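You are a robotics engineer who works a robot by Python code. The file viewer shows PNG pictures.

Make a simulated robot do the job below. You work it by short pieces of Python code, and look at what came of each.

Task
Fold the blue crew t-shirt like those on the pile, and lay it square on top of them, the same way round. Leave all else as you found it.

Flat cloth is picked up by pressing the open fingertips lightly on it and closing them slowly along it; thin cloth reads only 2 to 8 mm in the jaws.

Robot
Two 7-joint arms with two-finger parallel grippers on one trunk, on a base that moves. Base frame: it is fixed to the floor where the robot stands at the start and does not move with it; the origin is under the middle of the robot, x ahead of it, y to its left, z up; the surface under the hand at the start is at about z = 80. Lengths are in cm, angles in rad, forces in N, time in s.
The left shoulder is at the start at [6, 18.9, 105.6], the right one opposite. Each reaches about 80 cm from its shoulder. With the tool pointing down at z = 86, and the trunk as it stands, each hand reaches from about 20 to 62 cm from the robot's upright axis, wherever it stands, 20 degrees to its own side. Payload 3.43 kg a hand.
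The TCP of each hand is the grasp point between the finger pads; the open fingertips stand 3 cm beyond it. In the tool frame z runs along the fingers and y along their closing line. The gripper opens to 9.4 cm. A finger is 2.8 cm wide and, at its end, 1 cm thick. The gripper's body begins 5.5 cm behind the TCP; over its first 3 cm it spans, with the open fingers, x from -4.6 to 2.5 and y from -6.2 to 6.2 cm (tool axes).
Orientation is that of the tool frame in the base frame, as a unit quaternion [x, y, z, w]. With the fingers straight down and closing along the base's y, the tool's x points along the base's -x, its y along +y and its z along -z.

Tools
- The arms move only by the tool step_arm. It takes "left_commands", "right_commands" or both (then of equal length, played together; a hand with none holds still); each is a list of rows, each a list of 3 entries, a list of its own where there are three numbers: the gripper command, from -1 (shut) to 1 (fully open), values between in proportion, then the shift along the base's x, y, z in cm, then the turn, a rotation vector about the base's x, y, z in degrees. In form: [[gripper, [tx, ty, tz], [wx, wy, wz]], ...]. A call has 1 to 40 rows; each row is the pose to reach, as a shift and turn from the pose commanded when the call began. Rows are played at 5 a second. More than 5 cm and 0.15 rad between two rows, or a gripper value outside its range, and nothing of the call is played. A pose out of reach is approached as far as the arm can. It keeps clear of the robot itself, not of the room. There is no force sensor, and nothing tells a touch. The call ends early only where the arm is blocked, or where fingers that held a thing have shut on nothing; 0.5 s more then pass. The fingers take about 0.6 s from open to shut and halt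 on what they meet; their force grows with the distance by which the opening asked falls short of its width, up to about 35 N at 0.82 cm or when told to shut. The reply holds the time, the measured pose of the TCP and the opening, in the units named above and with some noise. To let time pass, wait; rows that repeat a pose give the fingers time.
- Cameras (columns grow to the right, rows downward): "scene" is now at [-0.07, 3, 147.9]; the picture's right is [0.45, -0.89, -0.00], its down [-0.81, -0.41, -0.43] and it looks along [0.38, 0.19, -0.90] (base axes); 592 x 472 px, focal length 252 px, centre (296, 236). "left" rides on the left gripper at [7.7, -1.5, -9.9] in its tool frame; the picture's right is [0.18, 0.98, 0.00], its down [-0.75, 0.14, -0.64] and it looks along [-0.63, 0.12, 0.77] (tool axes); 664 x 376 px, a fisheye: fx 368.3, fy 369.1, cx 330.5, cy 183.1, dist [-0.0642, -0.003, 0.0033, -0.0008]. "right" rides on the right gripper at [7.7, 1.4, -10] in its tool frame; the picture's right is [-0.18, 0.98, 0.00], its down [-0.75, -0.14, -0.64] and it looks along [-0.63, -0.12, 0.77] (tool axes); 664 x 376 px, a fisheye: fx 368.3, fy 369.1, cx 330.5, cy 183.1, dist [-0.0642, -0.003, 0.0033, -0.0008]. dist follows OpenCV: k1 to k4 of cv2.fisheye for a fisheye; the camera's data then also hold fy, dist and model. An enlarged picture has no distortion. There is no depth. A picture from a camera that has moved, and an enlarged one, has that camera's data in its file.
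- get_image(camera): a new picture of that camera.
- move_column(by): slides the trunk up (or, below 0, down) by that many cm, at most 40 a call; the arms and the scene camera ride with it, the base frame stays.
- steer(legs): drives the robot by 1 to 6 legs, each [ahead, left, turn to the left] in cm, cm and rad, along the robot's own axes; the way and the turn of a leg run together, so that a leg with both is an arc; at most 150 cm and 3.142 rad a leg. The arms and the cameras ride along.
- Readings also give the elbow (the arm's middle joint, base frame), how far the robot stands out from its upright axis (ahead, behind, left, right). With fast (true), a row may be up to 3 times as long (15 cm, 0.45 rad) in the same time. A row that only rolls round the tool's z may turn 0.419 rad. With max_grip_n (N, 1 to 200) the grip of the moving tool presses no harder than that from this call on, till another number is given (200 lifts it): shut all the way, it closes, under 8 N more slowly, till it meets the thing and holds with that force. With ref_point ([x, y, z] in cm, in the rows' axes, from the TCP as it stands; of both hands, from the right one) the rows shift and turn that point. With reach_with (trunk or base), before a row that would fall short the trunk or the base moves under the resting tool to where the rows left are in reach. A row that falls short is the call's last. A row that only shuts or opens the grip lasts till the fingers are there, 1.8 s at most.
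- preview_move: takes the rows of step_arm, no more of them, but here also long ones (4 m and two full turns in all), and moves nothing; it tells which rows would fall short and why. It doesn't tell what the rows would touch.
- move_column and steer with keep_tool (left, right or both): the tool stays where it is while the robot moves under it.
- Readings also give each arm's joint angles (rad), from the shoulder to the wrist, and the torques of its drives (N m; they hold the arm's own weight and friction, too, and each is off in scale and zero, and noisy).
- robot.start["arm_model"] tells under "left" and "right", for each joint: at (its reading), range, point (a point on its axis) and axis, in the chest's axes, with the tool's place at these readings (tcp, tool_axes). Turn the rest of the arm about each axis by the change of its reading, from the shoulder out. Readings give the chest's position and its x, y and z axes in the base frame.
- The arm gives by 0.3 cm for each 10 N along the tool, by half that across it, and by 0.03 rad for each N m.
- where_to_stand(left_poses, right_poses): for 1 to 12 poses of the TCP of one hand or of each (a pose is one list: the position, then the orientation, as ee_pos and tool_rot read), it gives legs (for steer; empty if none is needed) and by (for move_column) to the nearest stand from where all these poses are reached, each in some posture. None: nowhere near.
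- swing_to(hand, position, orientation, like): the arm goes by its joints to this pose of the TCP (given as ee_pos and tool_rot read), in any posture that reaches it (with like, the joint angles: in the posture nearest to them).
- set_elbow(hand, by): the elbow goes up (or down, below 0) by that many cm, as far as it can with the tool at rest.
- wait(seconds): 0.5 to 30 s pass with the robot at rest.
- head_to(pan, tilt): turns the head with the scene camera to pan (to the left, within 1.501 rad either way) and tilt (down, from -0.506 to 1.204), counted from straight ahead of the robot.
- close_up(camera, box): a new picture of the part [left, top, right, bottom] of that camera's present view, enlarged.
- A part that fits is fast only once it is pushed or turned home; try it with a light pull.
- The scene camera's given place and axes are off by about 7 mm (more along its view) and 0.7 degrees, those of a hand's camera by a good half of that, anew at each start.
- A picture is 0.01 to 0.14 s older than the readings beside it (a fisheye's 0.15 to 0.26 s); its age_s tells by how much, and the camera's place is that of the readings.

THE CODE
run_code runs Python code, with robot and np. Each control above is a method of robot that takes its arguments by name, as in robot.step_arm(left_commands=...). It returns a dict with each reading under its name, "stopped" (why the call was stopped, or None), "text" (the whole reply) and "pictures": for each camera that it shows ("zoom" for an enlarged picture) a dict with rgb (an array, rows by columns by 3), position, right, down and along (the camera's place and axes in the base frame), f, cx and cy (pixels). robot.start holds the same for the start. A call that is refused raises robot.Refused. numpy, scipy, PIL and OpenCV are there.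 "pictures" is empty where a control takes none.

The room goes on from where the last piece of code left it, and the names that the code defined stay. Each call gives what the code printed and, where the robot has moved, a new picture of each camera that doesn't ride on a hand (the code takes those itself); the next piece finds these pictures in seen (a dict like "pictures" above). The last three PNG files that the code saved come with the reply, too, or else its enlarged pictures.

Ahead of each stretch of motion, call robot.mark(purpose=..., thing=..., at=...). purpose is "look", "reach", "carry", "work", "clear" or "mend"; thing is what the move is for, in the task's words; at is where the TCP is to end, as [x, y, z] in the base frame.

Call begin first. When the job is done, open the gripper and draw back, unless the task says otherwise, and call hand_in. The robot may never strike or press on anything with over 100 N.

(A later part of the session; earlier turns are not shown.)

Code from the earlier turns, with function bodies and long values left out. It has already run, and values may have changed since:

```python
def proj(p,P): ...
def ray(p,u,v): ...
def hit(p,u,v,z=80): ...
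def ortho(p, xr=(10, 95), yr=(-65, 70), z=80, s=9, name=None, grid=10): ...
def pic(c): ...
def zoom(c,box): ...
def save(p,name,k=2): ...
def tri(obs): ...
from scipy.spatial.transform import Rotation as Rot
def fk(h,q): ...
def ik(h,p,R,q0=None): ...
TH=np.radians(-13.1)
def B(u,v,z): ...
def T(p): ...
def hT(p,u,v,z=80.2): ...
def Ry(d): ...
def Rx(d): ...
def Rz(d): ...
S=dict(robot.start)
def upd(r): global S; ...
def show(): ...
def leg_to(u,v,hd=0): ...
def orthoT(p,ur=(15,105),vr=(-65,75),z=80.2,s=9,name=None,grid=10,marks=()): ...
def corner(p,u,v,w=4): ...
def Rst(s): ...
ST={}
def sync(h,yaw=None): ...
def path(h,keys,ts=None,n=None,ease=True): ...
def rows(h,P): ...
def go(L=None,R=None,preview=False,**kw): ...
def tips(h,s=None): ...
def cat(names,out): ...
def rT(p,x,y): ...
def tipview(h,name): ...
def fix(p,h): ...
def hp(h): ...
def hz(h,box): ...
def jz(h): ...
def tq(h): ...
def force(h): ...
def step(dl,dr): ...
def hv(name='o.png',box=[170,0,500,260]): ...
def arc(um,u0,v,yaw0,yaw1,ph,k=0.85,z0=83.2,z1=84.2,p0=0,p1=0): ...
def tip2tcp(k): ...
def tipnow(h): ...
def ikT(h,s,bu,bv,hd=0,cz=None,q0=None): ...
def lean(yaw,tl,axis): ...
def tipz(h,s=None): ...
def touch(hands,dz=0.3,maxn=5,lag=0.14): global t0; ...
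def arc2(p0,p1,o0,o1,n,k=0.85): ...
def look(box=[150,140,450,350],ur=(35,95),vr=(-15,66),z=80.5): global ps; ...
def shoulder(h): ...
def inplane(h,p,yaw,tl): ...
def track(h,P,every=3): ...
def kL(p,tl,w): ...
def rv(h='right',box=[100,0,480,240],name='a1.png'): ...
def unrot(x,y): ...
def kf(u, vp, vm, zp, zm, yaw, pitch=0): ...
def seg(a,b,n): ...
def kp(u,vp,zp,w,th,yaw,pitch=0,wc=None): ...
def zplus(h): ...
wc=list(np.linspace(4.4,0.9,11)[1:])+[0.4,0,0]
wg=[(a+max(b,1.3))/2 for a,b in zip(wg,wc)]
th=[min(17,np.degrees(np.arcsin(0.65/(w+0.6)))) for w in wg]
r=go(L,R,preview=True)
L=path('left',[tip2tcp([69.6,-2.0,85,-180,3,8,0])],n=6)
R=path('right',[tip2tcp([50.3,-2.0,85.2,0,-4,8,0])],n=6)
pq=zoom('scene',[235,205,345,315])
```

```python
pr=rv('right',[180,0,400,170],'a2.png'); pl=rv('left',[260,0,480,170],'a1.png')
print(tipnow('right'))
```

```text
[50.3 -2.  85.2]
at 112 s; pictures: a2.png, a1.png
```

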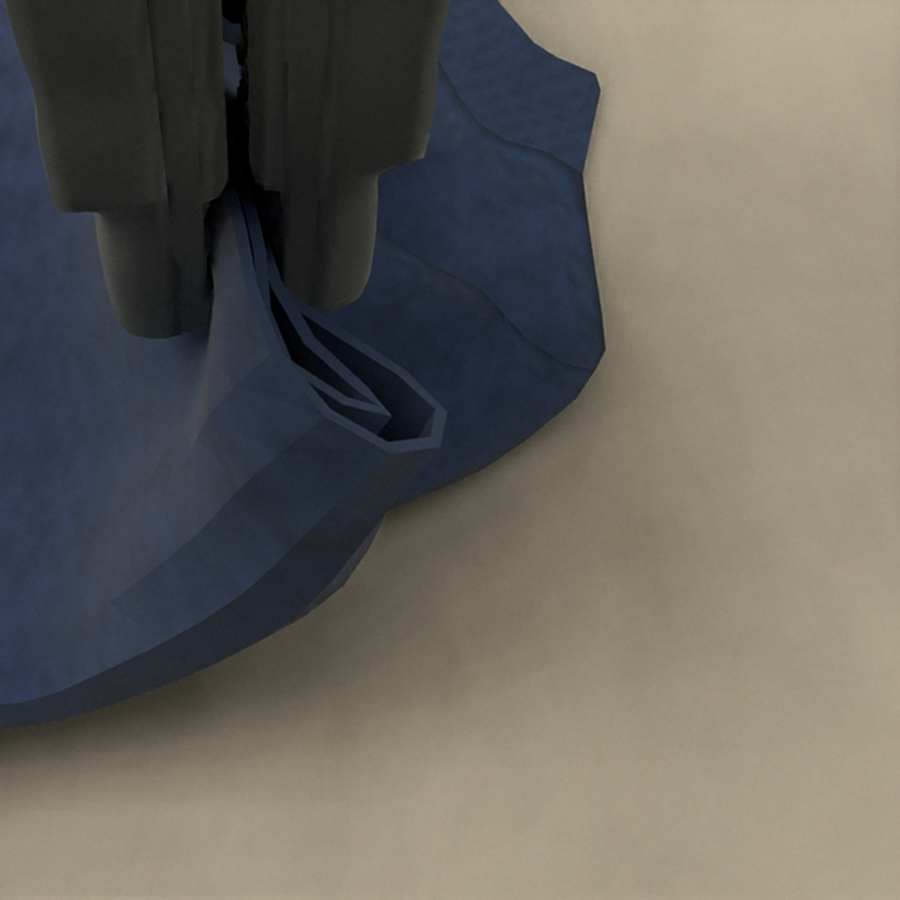

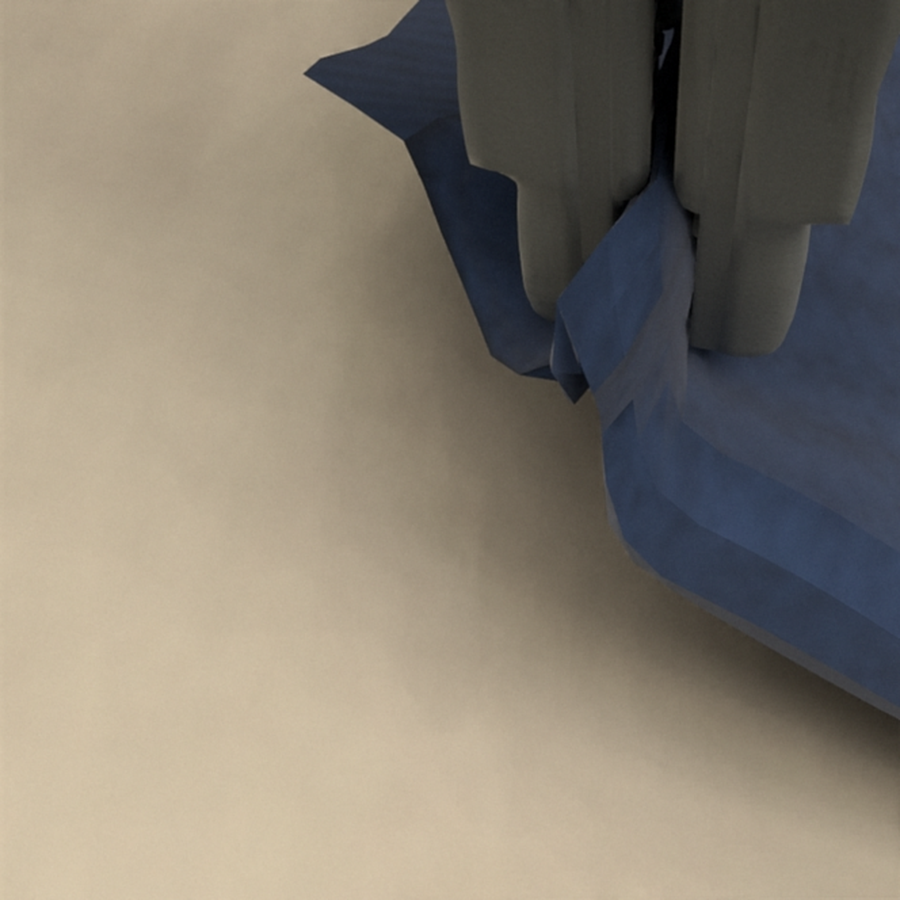

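```python
X,e=tri([(pr,*unrot(604,350)),(pq,682/1.8,650/1.8)]); print('shoulder corner',T(X).round(1),e)
X,e=tri([(pr,*unrot(583,173)),(pq,686/1.8,583/1.8)]); print('collar base',T(X).round(1),e)
print([hT(pr,*unrot(604,350),z) for z in (80.3,82,84)])
print([hT(pl,*unrot(492,355),z) for z in (80.3,82,84)])
```

```text
shoulder corner [50.  -7.1 79.5] [0.29, 0.29]
collar base [53.4 -7.8 78.3] [0.17, 0.17]
[array([49.4, -6.8, 80.3]), array([48.8, -6.4, 82. ]), array([48.1, -6. , 84. ])]
[array([69.5, -4. , 80.3]), array([70.2, -3.9, 82. ]), array([71. , -3.8, 84. ])]
at 112 s; pictures: none, as the robot has not moved
```

```python
robot.mark(purpose='mend',thing='collar end of the folded blue t-shirt',at=B(50.4,-4,83.6).tolist())
def km(u,vm,zc,w,th,yaw,pitch=0,wc=None):
    # outer (-v) fingertip: inner face at vm, its lowest point at zc
    t=np.radians(th); zi=zc+0.6*np.sin(t)+1.4*abs(np.sin(np.radians(pitch)))
    return tip2tcp([u,vm+w/2*np.cos(t),zi+w/2*np.sin(t),yaw,pitch,th,w if wc is None else wc])
L=path('left',[km(69.5,-3.2,81.0,0.7,10,-180,4,0),km(69.5,-4.6,80.9,2.6,10,-180,4),km(69.5,-7.2,80.7,5.5,10,-180,4)],ts=[4,7,12],n=14)
R=path('right',[km(50.4,-3.2,81.3,0.7,10,0,-4,0),km(50.4,-4.6,81.3,2.6,10,0,-4),km(50.4,-7.2,80.9,5.5,10,0,-4)],ts=[4,7,12],n=14)
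r=go(L,R,preview=True)
if 'every row' in r['text']:
    go(L,R); show()
    pl=rv('left',[170,0,500,230],'a1.png'); pr=rv('right',[170,0,500,230],'a2.png')
    orthoT(pl,ur=(60,78),vr=(-12,6),z=80.3,s=33,name='o1.png',grid=2,marks=tips('left'))
    orthoT(pr,ur=(42,60),vr=(-12,6),z=80.3,s=33,name='o2.png',grid=2,marks=tips('right'))
    cat(['o1.png','o2.png'],'o.png')
```

```text
every row is in reach
t 114.9 base uv [21.4  0.7] head 0.0 chest z 110.41 out [58.0, 26.0, 28.0, 27.0]
left [69.26 -4.99 84.39] w 5.61 q [-0.6   1.05  0.01  1.39 -0.27  0.76 -2.34] tau [1.36, -12.27, -9.54, -4.83, -0.35, 0.02, 0.08]
right [50.57 -5.01 84.5 ] w 5.61 q [-0.38  0.32  0.68  2.04  1.04  0.22 -0.66] tau [0.15, -8.37, -6.48, -1.34, 0.1, 0.29, -0.05]
at 115 s; pictures: scene, a1.png, a2.png, o.png
```

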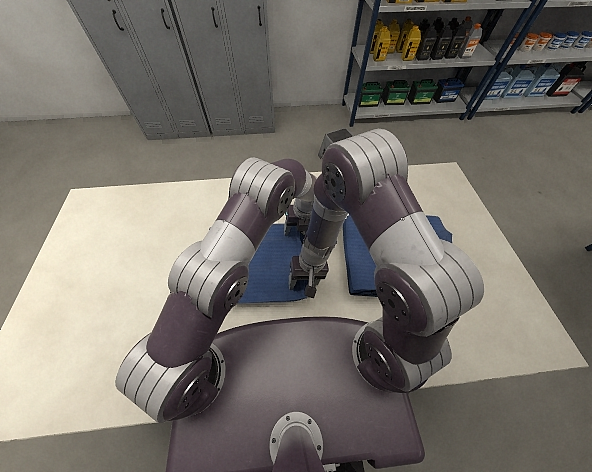

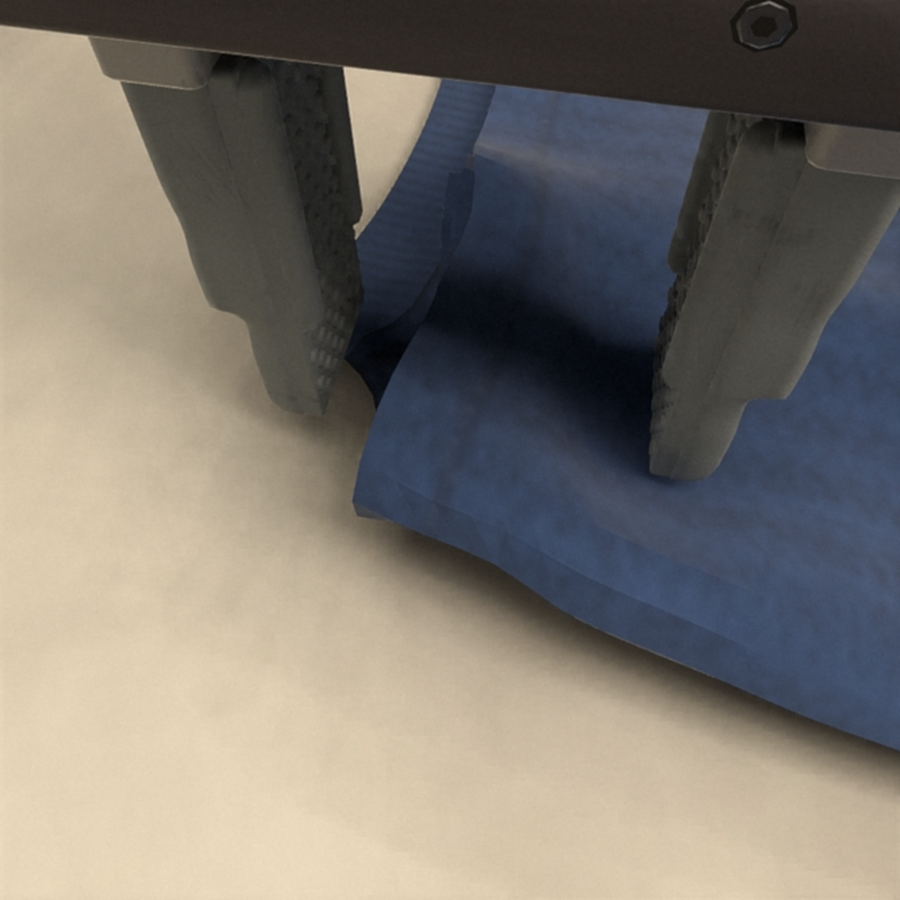

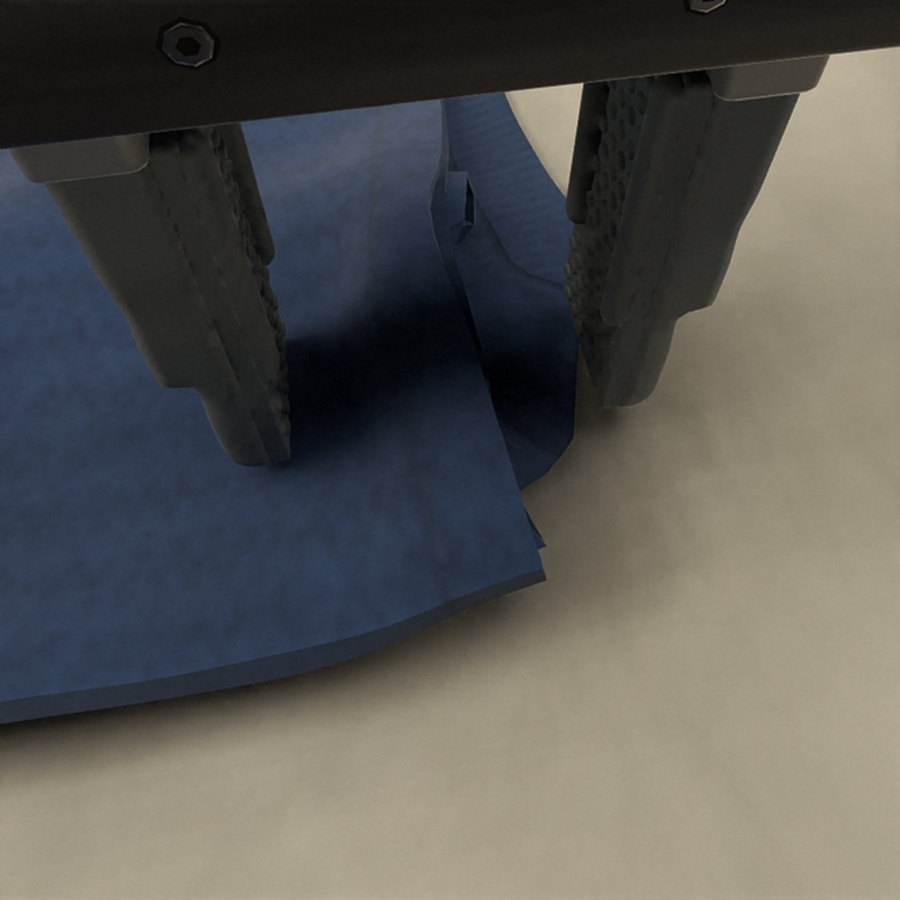

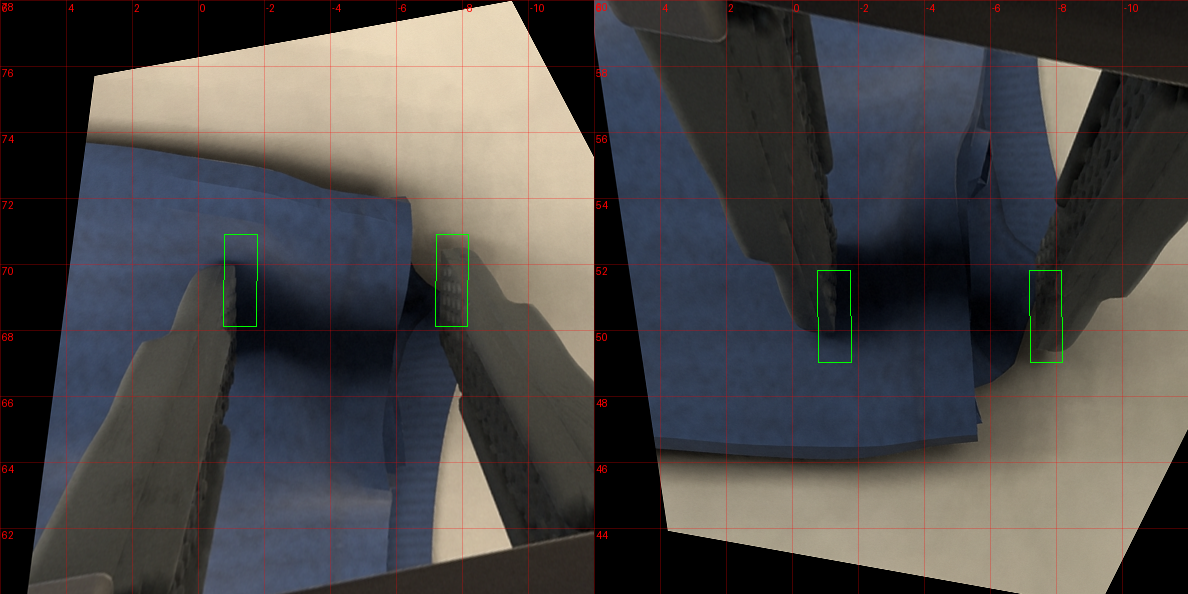

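```python
L=path('left',[km(68.6,-6.95,80.35,5.3,10,-180,4)],n=3); R=path('right',[km(50.8,-6.7,80.5,5.3,10,0,-4)],n=3)
go(L,R)
zl0=ST['left'][2]; zr0=ST['right'][2]
touch(['left','right'],dz=0.25,maxn=4,lag=0.2)
zl=80.35+ST['left'][2]-zl0; zr=80.5+ST['right'][2]-zr0; print(zl,zr)
hv('o0.png')
```

```text
right z 83.86 tip 80.23 lag -0.02 F 0.9
left z 83.71 tip 80.08 lag 0.1 F -0.1
right z 83.61 tip 79.98 lag 0.17 F 6.9
left z 83.46 tip 79.83 lag 0.22 F 3.6
79.84999999999998 79.99999999999999
at 117 s; pictures: scene, o0.png
```

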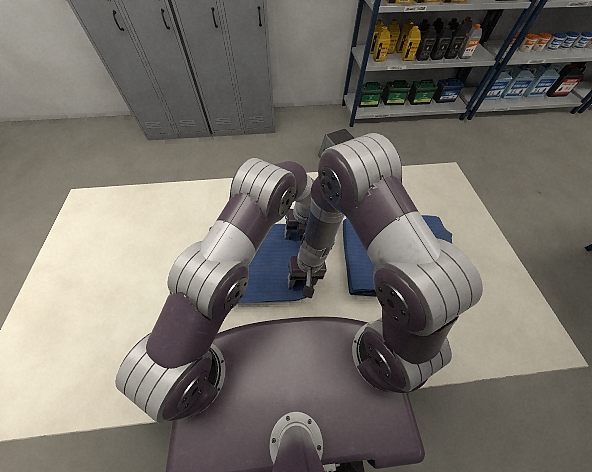

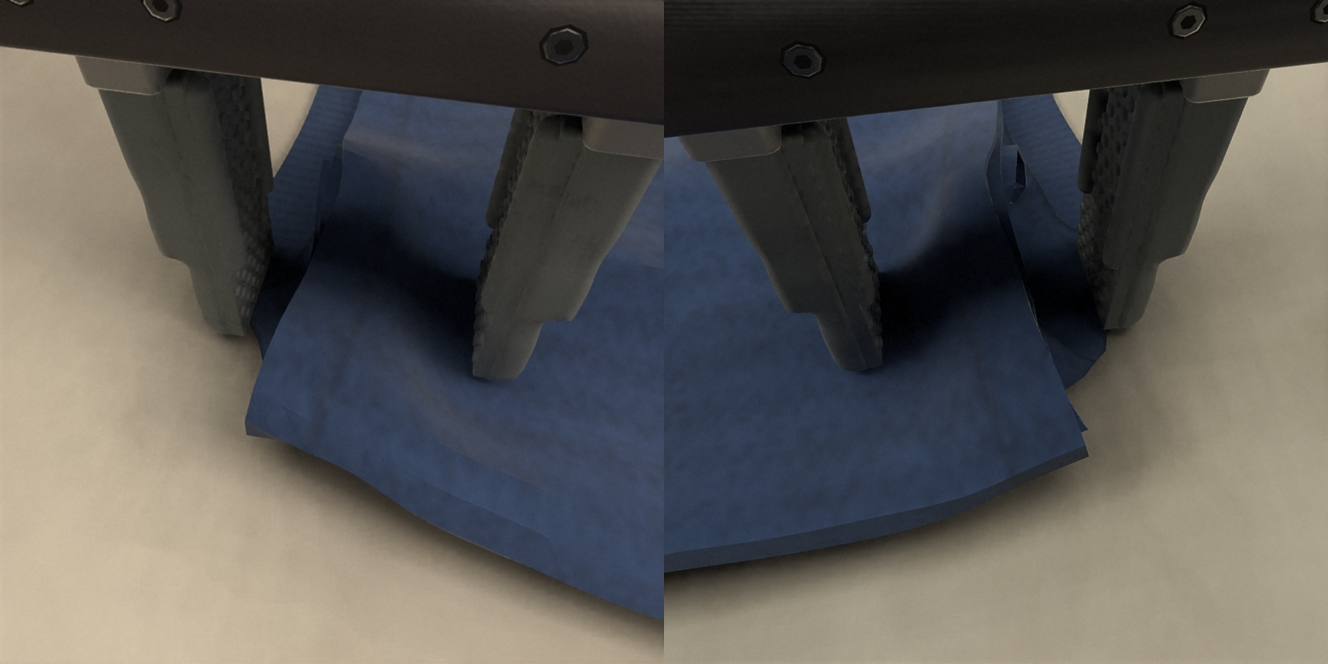

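```python
wc=list(np.linspace(5.3,1.0,13)[1:])+[0.4,0,0]
wg=[5.3]+[max(w,1.1) for w in wc[:-1]]
wg=[(a+max(b,1.1))/2 for a,b in zip(wg,wc)]
th=[min(20,np.degrees(np.arcsin(1.02/(w+0.6)))) for w in wg]
L=np.array([km(68.6,-1.9-w*np.cos(np.radians(t)),79.8,w,t,-180,4+(t-10)*0.3,c) for w,t,c in zip(wg,th,wc)])
R=np.array([km(50.8,-1.7-w*np.cos(np.radians(t)),79.95,w,t,0,-4,c) for w,t,c in zip(wg,th,wc)])
r=go(L,R,preview=True)
if 'every row' in r['text']:
    go(L,R); show(); print([force(h) for h in ST])
    pl=rv('left',[220,0,480,190],'a1.png'); pr=rv('right',[180,0,440,190],'a2.png')
```

```text
every row is in reach
t 120.3 base uv [21.4  0.7] head 0.0 chest z 110.43 out [56.0, 26.0, 28.0, 27.0]
left [68.2  -3.59 83.52] w 0.82 q [-0.66  1.06  0.04  1.4  -0.49  0.82 -2.13] tau [1.73, -9.22, -7.3, -3.39, -0.23, 0.02, 0.12]
right [51.05 -3.3  83.59] w 0.86 q [-0.31  0.18  1.    1.8   1.26  0.38 -0.94] tau [0.25, -5.06, -3.84, -0.86, 0.0, -0.31, -0.12]
[6.044056433655981, 11.966494774665822]
at 120 s; pictures: scene, a1.png, a2.png
```

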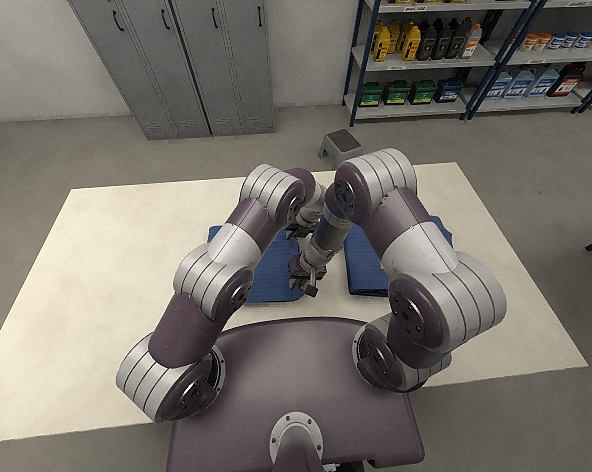

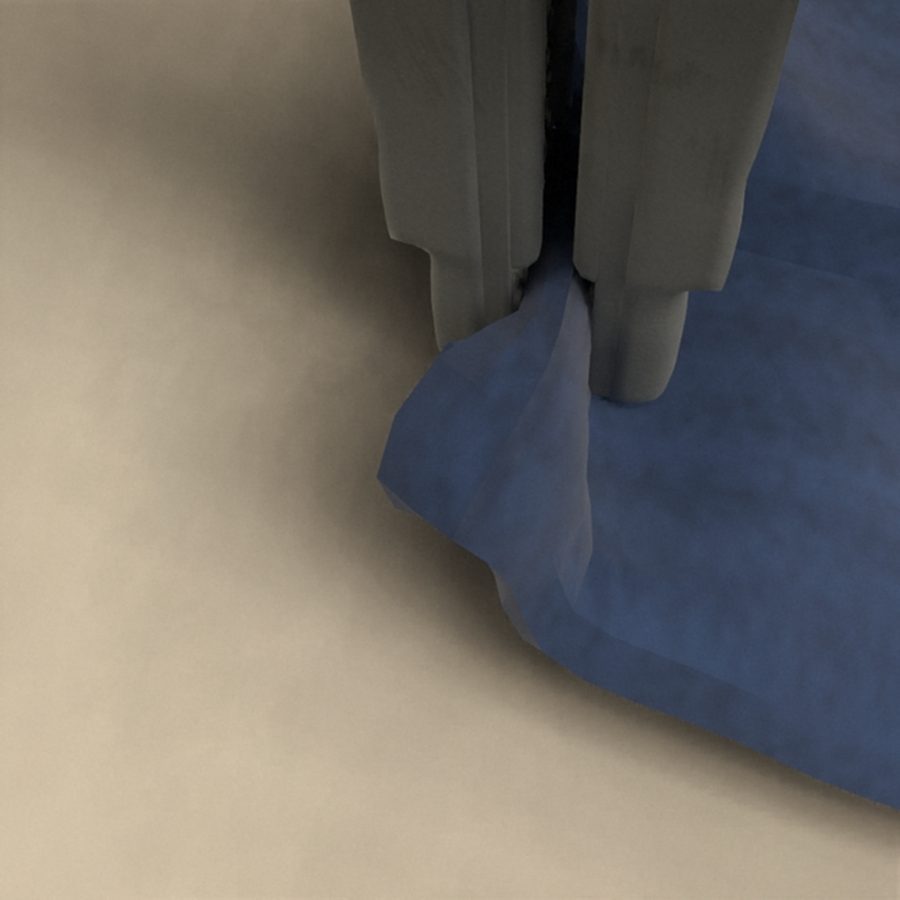

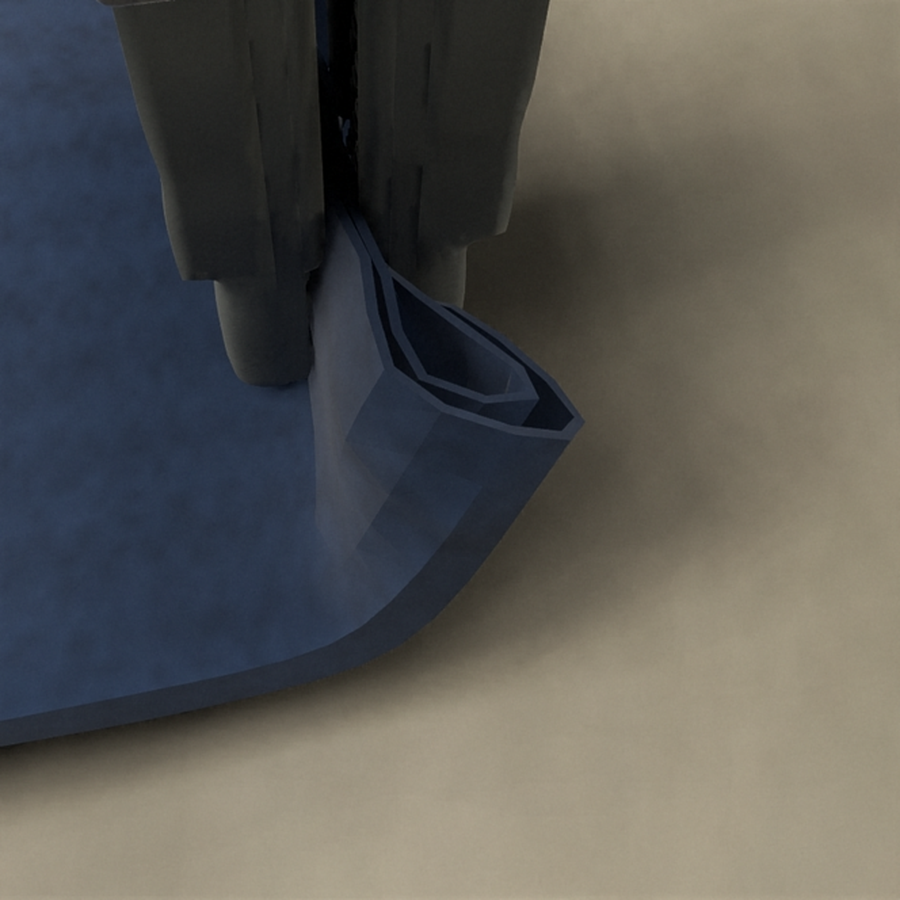

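```python
robot.mark(purpose='carry',thing='folded blue t-shirt',at=B(50.8,8,125).tolist())
L=path('left',[tip2tcp([68.6,-1.2,86,-180,4,10,0]),tip2tcp([68.6,2.5,93,-180,3,6,0]),tip2tcp([68.6,8,99,-180,2,3,0])],n=14)
R=path('right',[tip2tcp([50.8,-1.2,86.2,0,-4,10,0]),tip2tcp([50.8,2.5,93.2,0,-3,6,0]),tip2tcp([50.8,8,99.2,0,-2,3,0])],n=14)
r=go(L,R,preview=True)
if 'every row' in r['text']:
    go(L,R); show(); hv(box=[100,0,560,300])
    pq=zoom('scene',[185,190,345,320]); save(pq,'a3.png',1.8)
```

```text
every row is in reach
t 124.1 base uv [21.4  0.7] head 0.0 chest z 110.76 out [57.0, 26.0, 27.0, 28.0]
left [ 68.5    7.88 102.01] w 0.76 q [-0.3   0.51  0.03  1.7  -0.08  0.89 -2.79] tau [1.23, -8.75, -8.97, -6.02, -0.28, -0.05, 0.12]
right [ 50.85   7.93 102.12] w 0.76 q [-0.8   0.32  0.02  2.04  0.09  0.75  0.74] tau [0.19, -8.75, -7.09, -4.59, 0.03, 0.1, -0.08]
at 124 s; pictures: scene, o.png, a3.png
```

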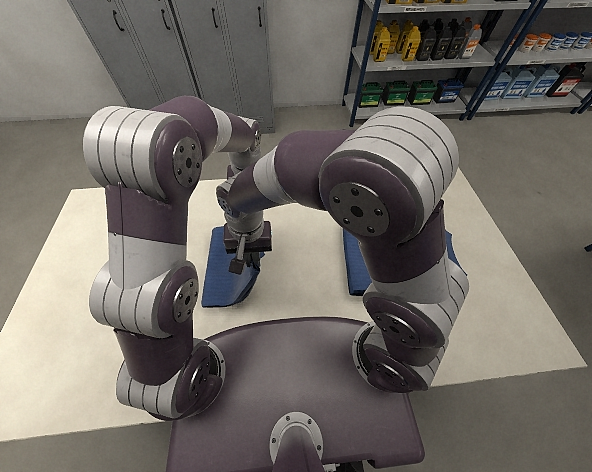

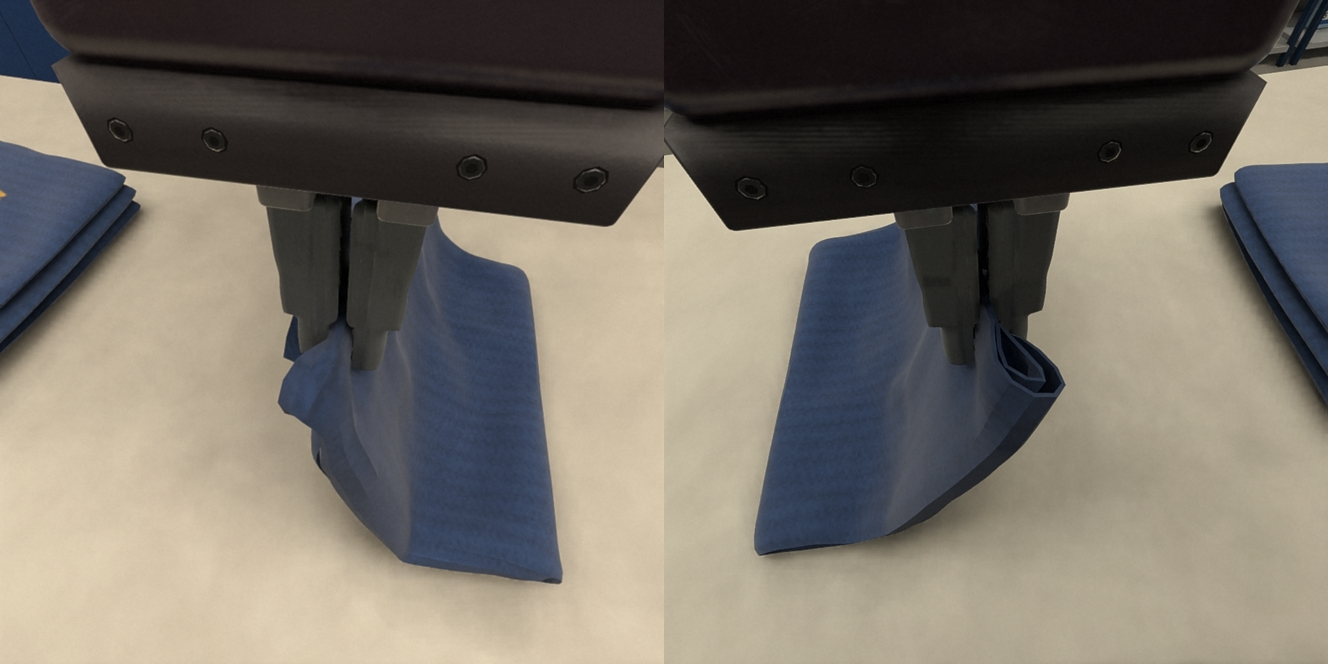

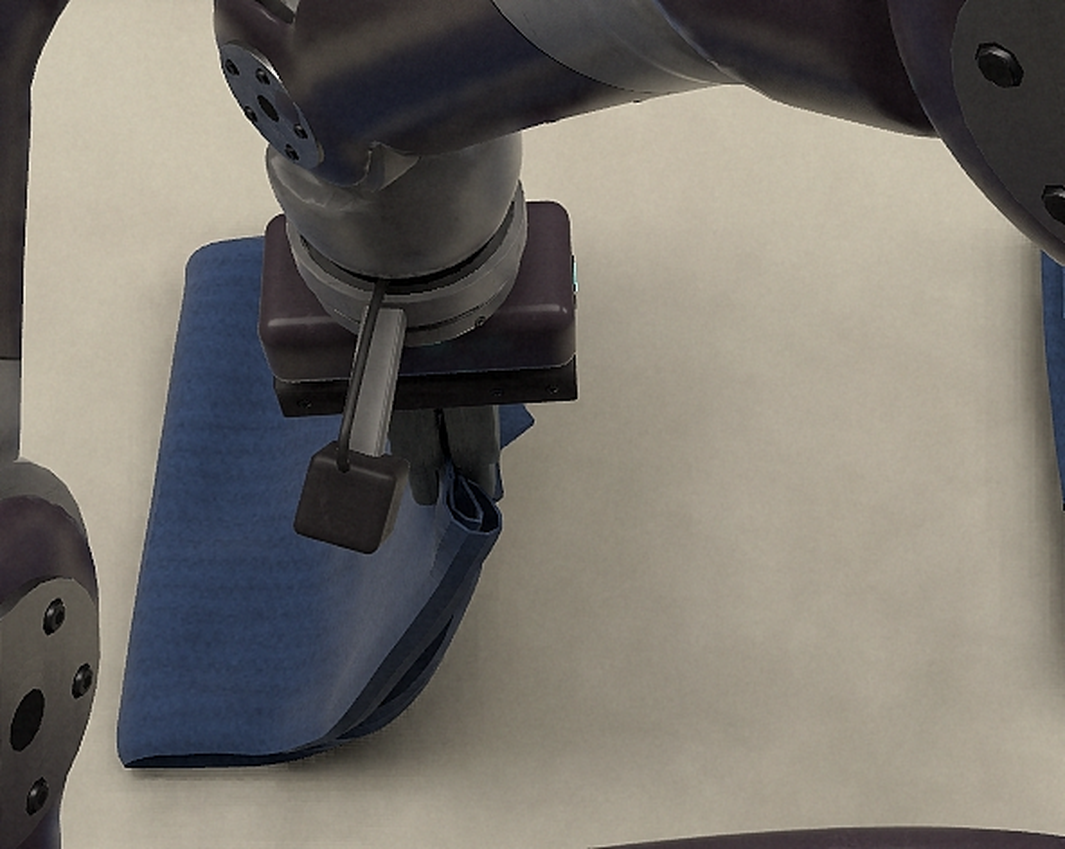

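```python
print('blue foot',hT(pic('scene'),586,249,0))
upd(robot.move_column(by=21)); show()
sync('left'); sync('right')
hv(box=[100,0,560,300])
robot.mark(purpose='look',thing='floor on the way to the pile',at=list(S['right_ee_pos']))
upd(robot.head_to(pan=-1.45,tilt=0.95))
pf=pic('scene'); save(pf,'f.png',2)
orthoT(pf,ur=(-110,170),vr=(-260,60),z=0,s=3.6,name='o1.png',grid=20)
```

```text
blue foot [  89.7 -212.2    0. ]
t 127.2 base uv [21.4  0.7] head 0.0 chest z 131.85 out [57.0, 26.0, 27.0, 28.0]
left [ 68.52   7.84 122.96] w 0.76 q [-0.3   0.5   0.06  1.68 -0.08  0.89 -2.79] tau [1.37, -9.55, -9.2, -5.77, -0.28, -0.02, 0.1]
right [ 50.91   7.91 123.08] w 0.76 q [-0.8   0.34 -0.02  2.06  0.09  0.75  0.74] tau [0.2, -9.54, -6.92, -4.76, 0.0, 0.19, 0.03]
at 130 s; pictures: scene, o.png, f.png, o1.png
```

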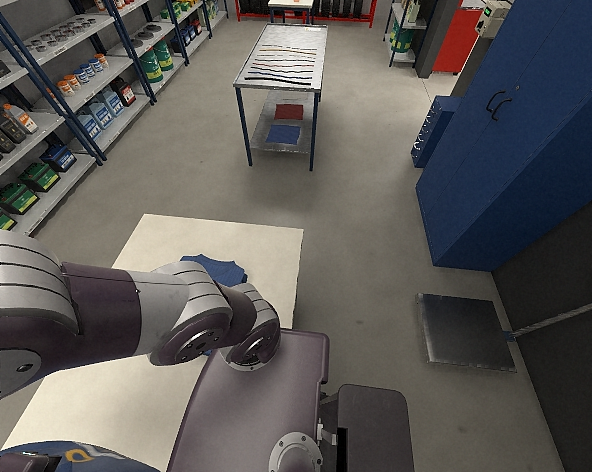

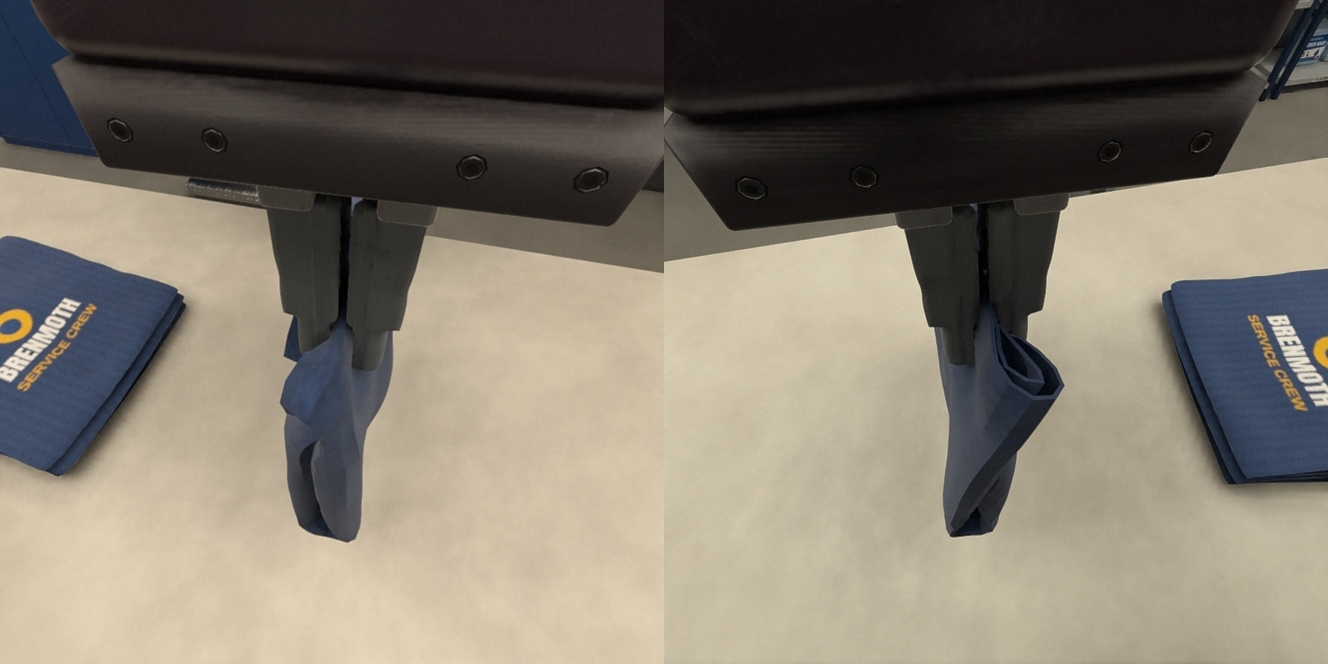

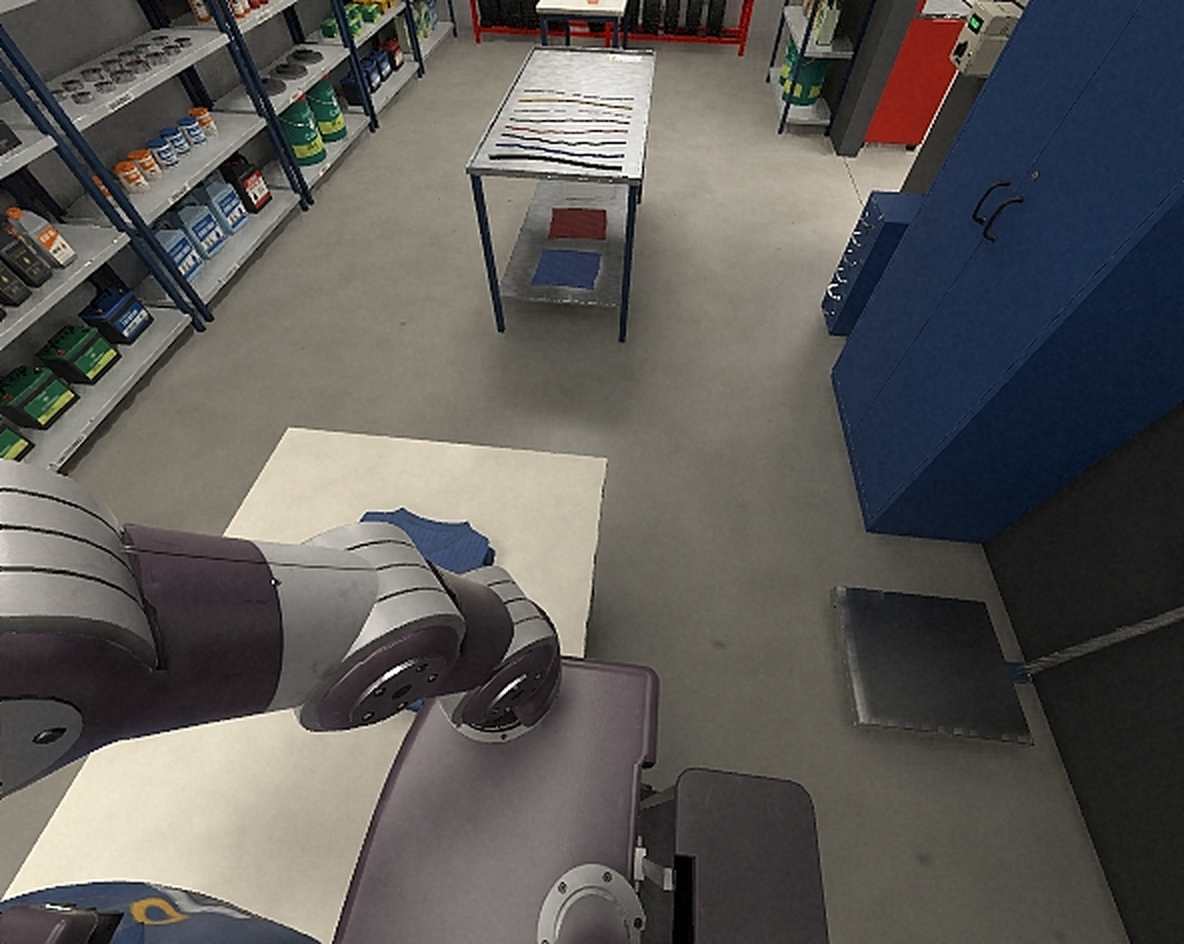

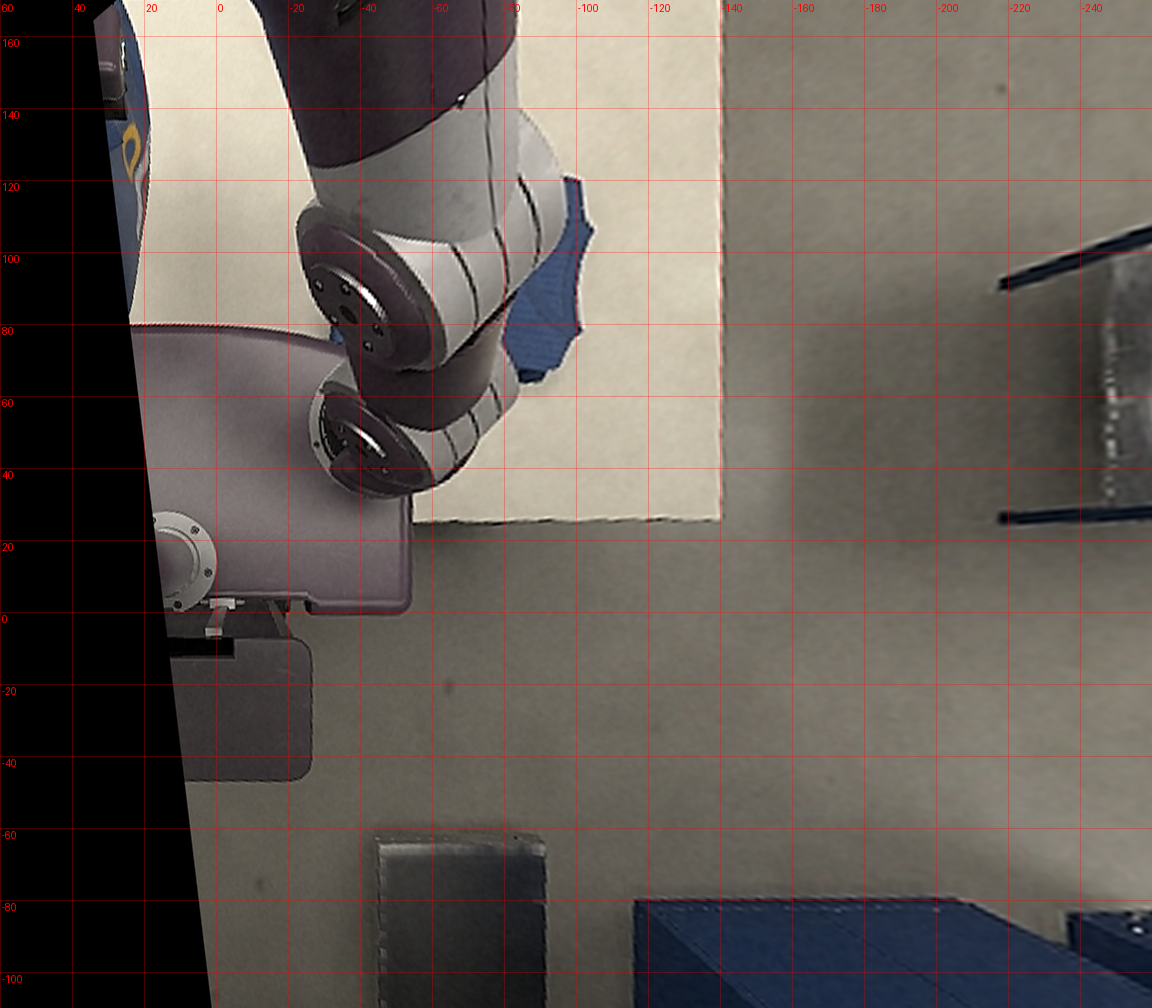

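```python
robot.mark(purpose='carry',thing='folded blue t-shirt',at=B(66,-30,120).tolist())
n=26; t=np.arange(1,n+1)/n; f=0.3*t+0.7*(0.5-0.5*np.cos(np.pi*t))
c0=(ST['left'][:3]+ST['right'][:3])/2; c1=np.array([61.5,0.7,122.5]); hs=np.linalg.norm(ST['left'][:3]-ST['right'][:3])/2; print(hs,ST)
L=[];R=[]
for fi in f:
    c=c0+(c1-c0)*fi; a=np.radians(90*fi); d=hs*np.array([np.cos(a),np.sin(a),0]); sl,sr=ST['left'],ST['right']
    L.append([*(c+d),sl[3]+(-90-sl[3])*fi,sl[4]*(1-fi),sl[5]*(1-fi),0]); R.append([*(c-d),sr[3]+(90-sr[3])*fi,sr[4]*(1-fi),sr[5]*(1-fi),0])
L=np.array(L);R=np.array(R)
r=go(L,R,preview=True)
if 'every row' in r['text']:
    go(L,R); upd(robot.head_to(pan=-0.1,tilt=1.1)); show(); hv(box=[100,0,560,300])
```

```text
8.801332285512238 {'left': array([  68.51537233,    7.84321069,  122.96      , -180.06072047,
          1.96526316,    2.99304146,    0.        ]), 'right': array([ 50.91322622,   7.90527646, 123.08      ,   0.17870359,
        -1.86506911,   3.13005664,   0.        ])}
every row is in reach
t 138.1 base uv [21.4  0.7] head 0.0 chest z 131.86 out [45.0, 26.0, 27.0, 27.0]
left [ 61.52   9.46 122.57] w 0.73 q [-0.28  0.28  0.15  1.94 -0.    0.77 -1.28] tau [1.5, -6.98, -8.14, -5.4, -0.24, 0.0, 0.17]
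right [ 61.44  -8.11 122.6 ] w 0.76 q [-0.29  0.35  0.02  2.02 -0.    0.75 -1.27] tau [0.14, -9.36, -7.21, -4.71, -0.11, 0.06, -0.15]
at 138 s; pictures: scene, o.png
```

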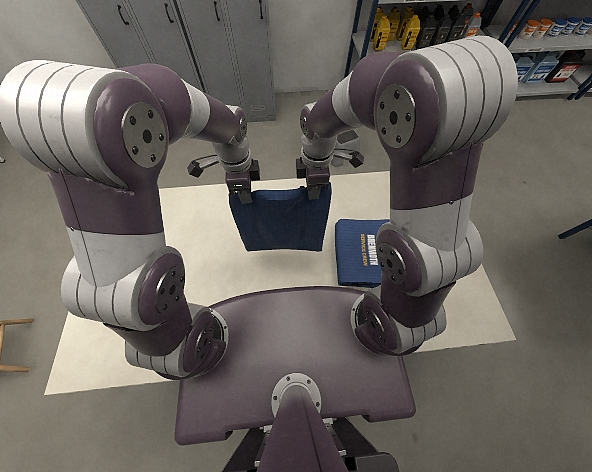

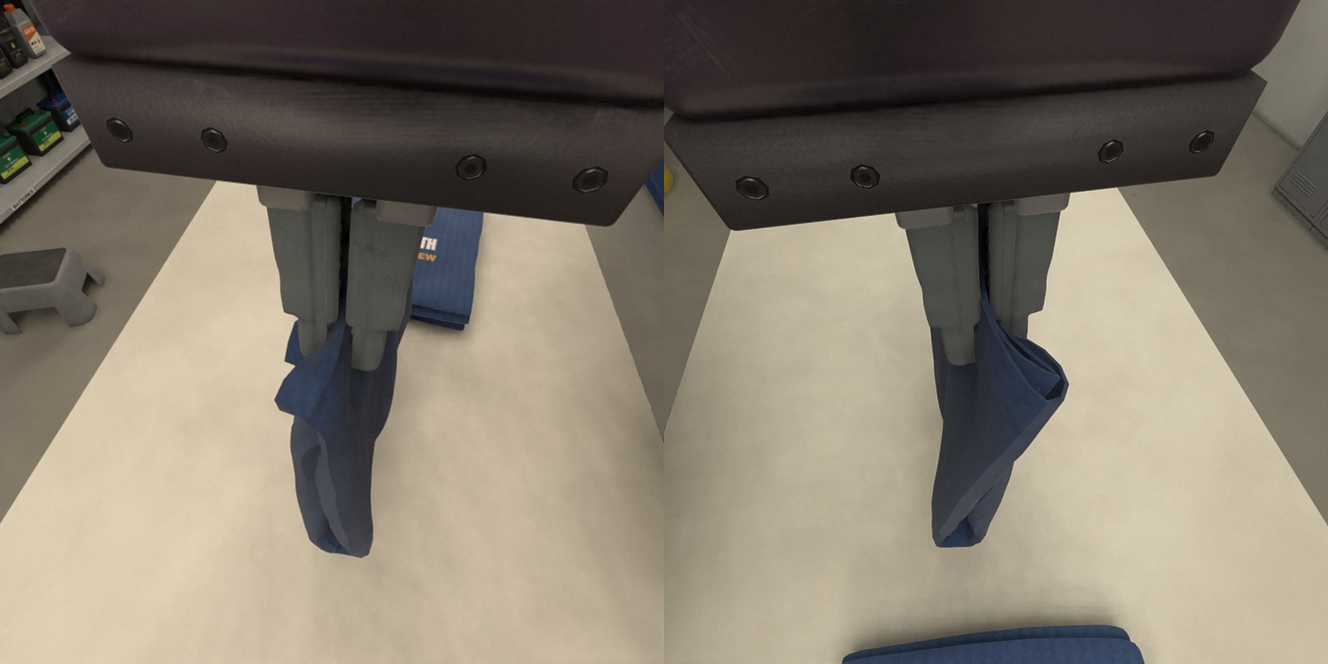

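```python
p=pic('scene')
for u_,v_ in [(247,251),(322,250)]:
    o=T(p['position']); d=T(ray(p,u_,v_)); print('bottom',(o+d*(61.5-o[0])/d[0]).round(1))
save(zoom('scene',[215,165,355,275]),'a3.png',1.6)
def legs_to(pts):
    x,y,h=S['robot x, y, heading']; out=[]
    for u,v,hd in pts:
        d=B(u,v,0)-np.array([x,y,0]); dth=TH+np.radians(hd)-h
        l=Rot.from_rotvec([0,0,-h-dth/2]).apply(d)/np.sinc(dth/2/np.pi)
        out.append([float(l[0]),float(l[1]),float(dth)]); x,y=B(u,v,0)[:2]; h+=dth
    return out
lg=legs_to([(-14,-40,0),(-16,-72,0),(26,-114,87),(58,-114,87)]); print(np.round(lg,2))
```

```text
bottom [61.5 14.5 87.5]
bottom [ 61.5 -14.5  81.9]
[[-35.46 -40.68  -0.  ]
 [ -2.   -32.     0.  ]
 [  1.71 -65.49   1.52]
 [  1.67 -31.96   0.  ]]
at 138 s; pictures: a3.png
```

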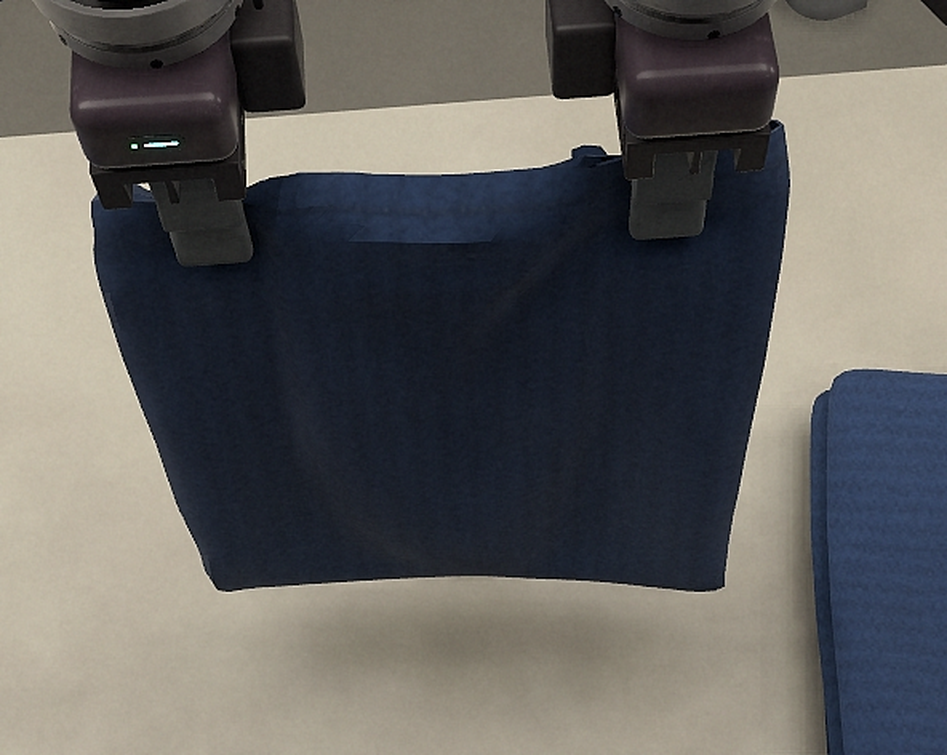

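```python
pz=zoom('scene',[215,165,355,275])
pl=hz('left',[100,0,560,300]); pr=hz('right',[100,0,560,300])
print(T(tri([(pz,218/1.6,589/1.6),(pl,663.5-362,663.5-556)])[0]).round(1),T(tri([(pz,723/1.6,589/1.6),(pr,663.5-(940-664),663.5-547)])[0]).round(1))
```

```text
[58.7 13.9 93.1] [ 56.5 -12.3  93. ]
at 138 s; pictures: 227_zoom.png, 228_zoom.png, 229_zoom.png
```

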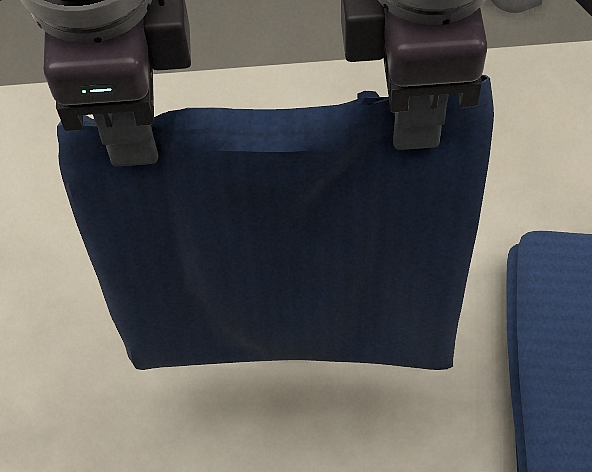

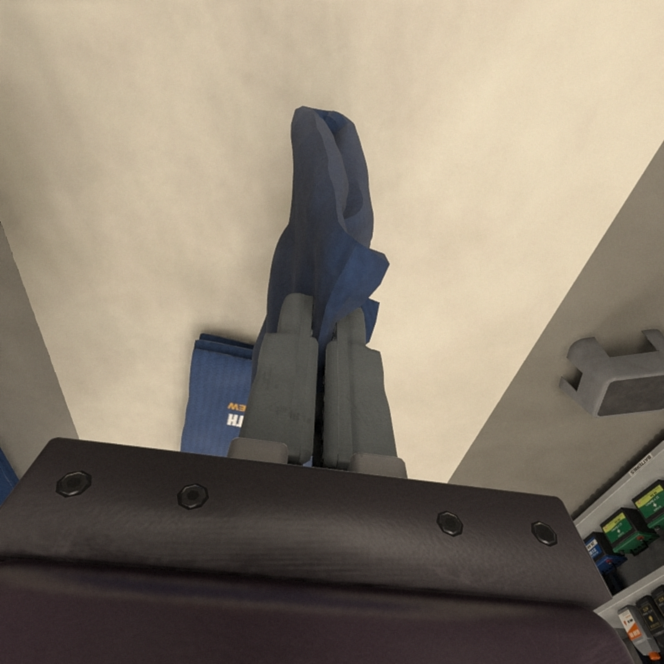

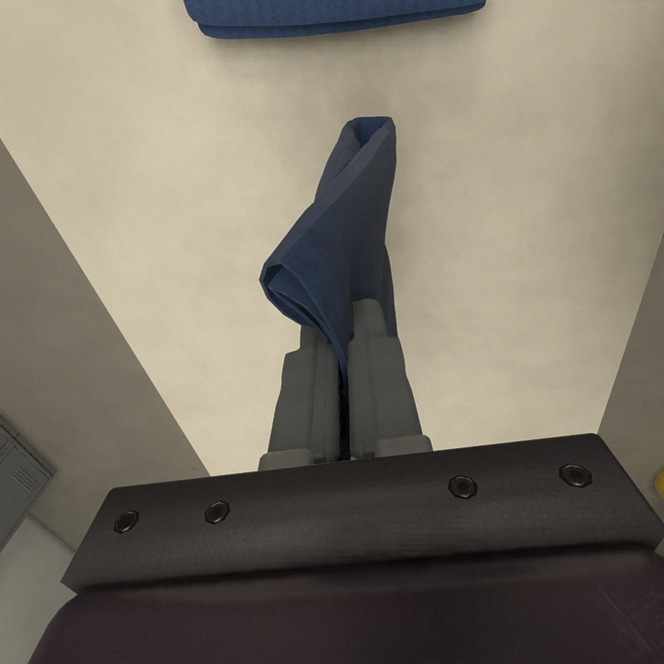

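```python
robot.mark(purpose='carry',thing='folded blue t-shirt',at=B(60,-74,122.5).tolist())
upd(robot.steer(legs=lg)); show()
sync('left',yaw=-3); sync('right',yaw=177); print(ST)
p=pic('scene'); save(p,'f.png',2)
hv(box=[100,0,560,300])
```

```text
t 148.7 base uv [  57.2 -111.1] head 88.4 chest z 131.85 out [45.0, 26.0, 27.0, 27.0]
left [ 48.64 -70.78 122.6 ] w 0.69 q [-0.29  0.28  0.15  1.94 -0.    0.77 -1.28] tau [1.13, -6.66, -8.32, -5.66, -0.2, 0.05, 0.17]
right [ 66.19 -71.27 122.6 ] w 0.73 q [-0.29  0.35  0.02  2.02 -0.    0.75 -1.27] tau [0.83, -9.13, -6.64, -4.8, -0.06, 0.04, -0.21]
{'left': array([ 4.86377056e+01, -7.07781329e+01,  1.22600000e+02, -1.37746465e+00,
       -1.17024511e-02,  1.13995866e-01,  0.00000000e+00]), 'right': array([ 6.61866824e+01, -7.12735265e+01,  1.22600000e+02,  1.78395487e+02,
        7.95689648e-02,  3.53442270e-01,  0.00000000e+00])}
at 149 s; pictures: scene, f.png, o.png
```

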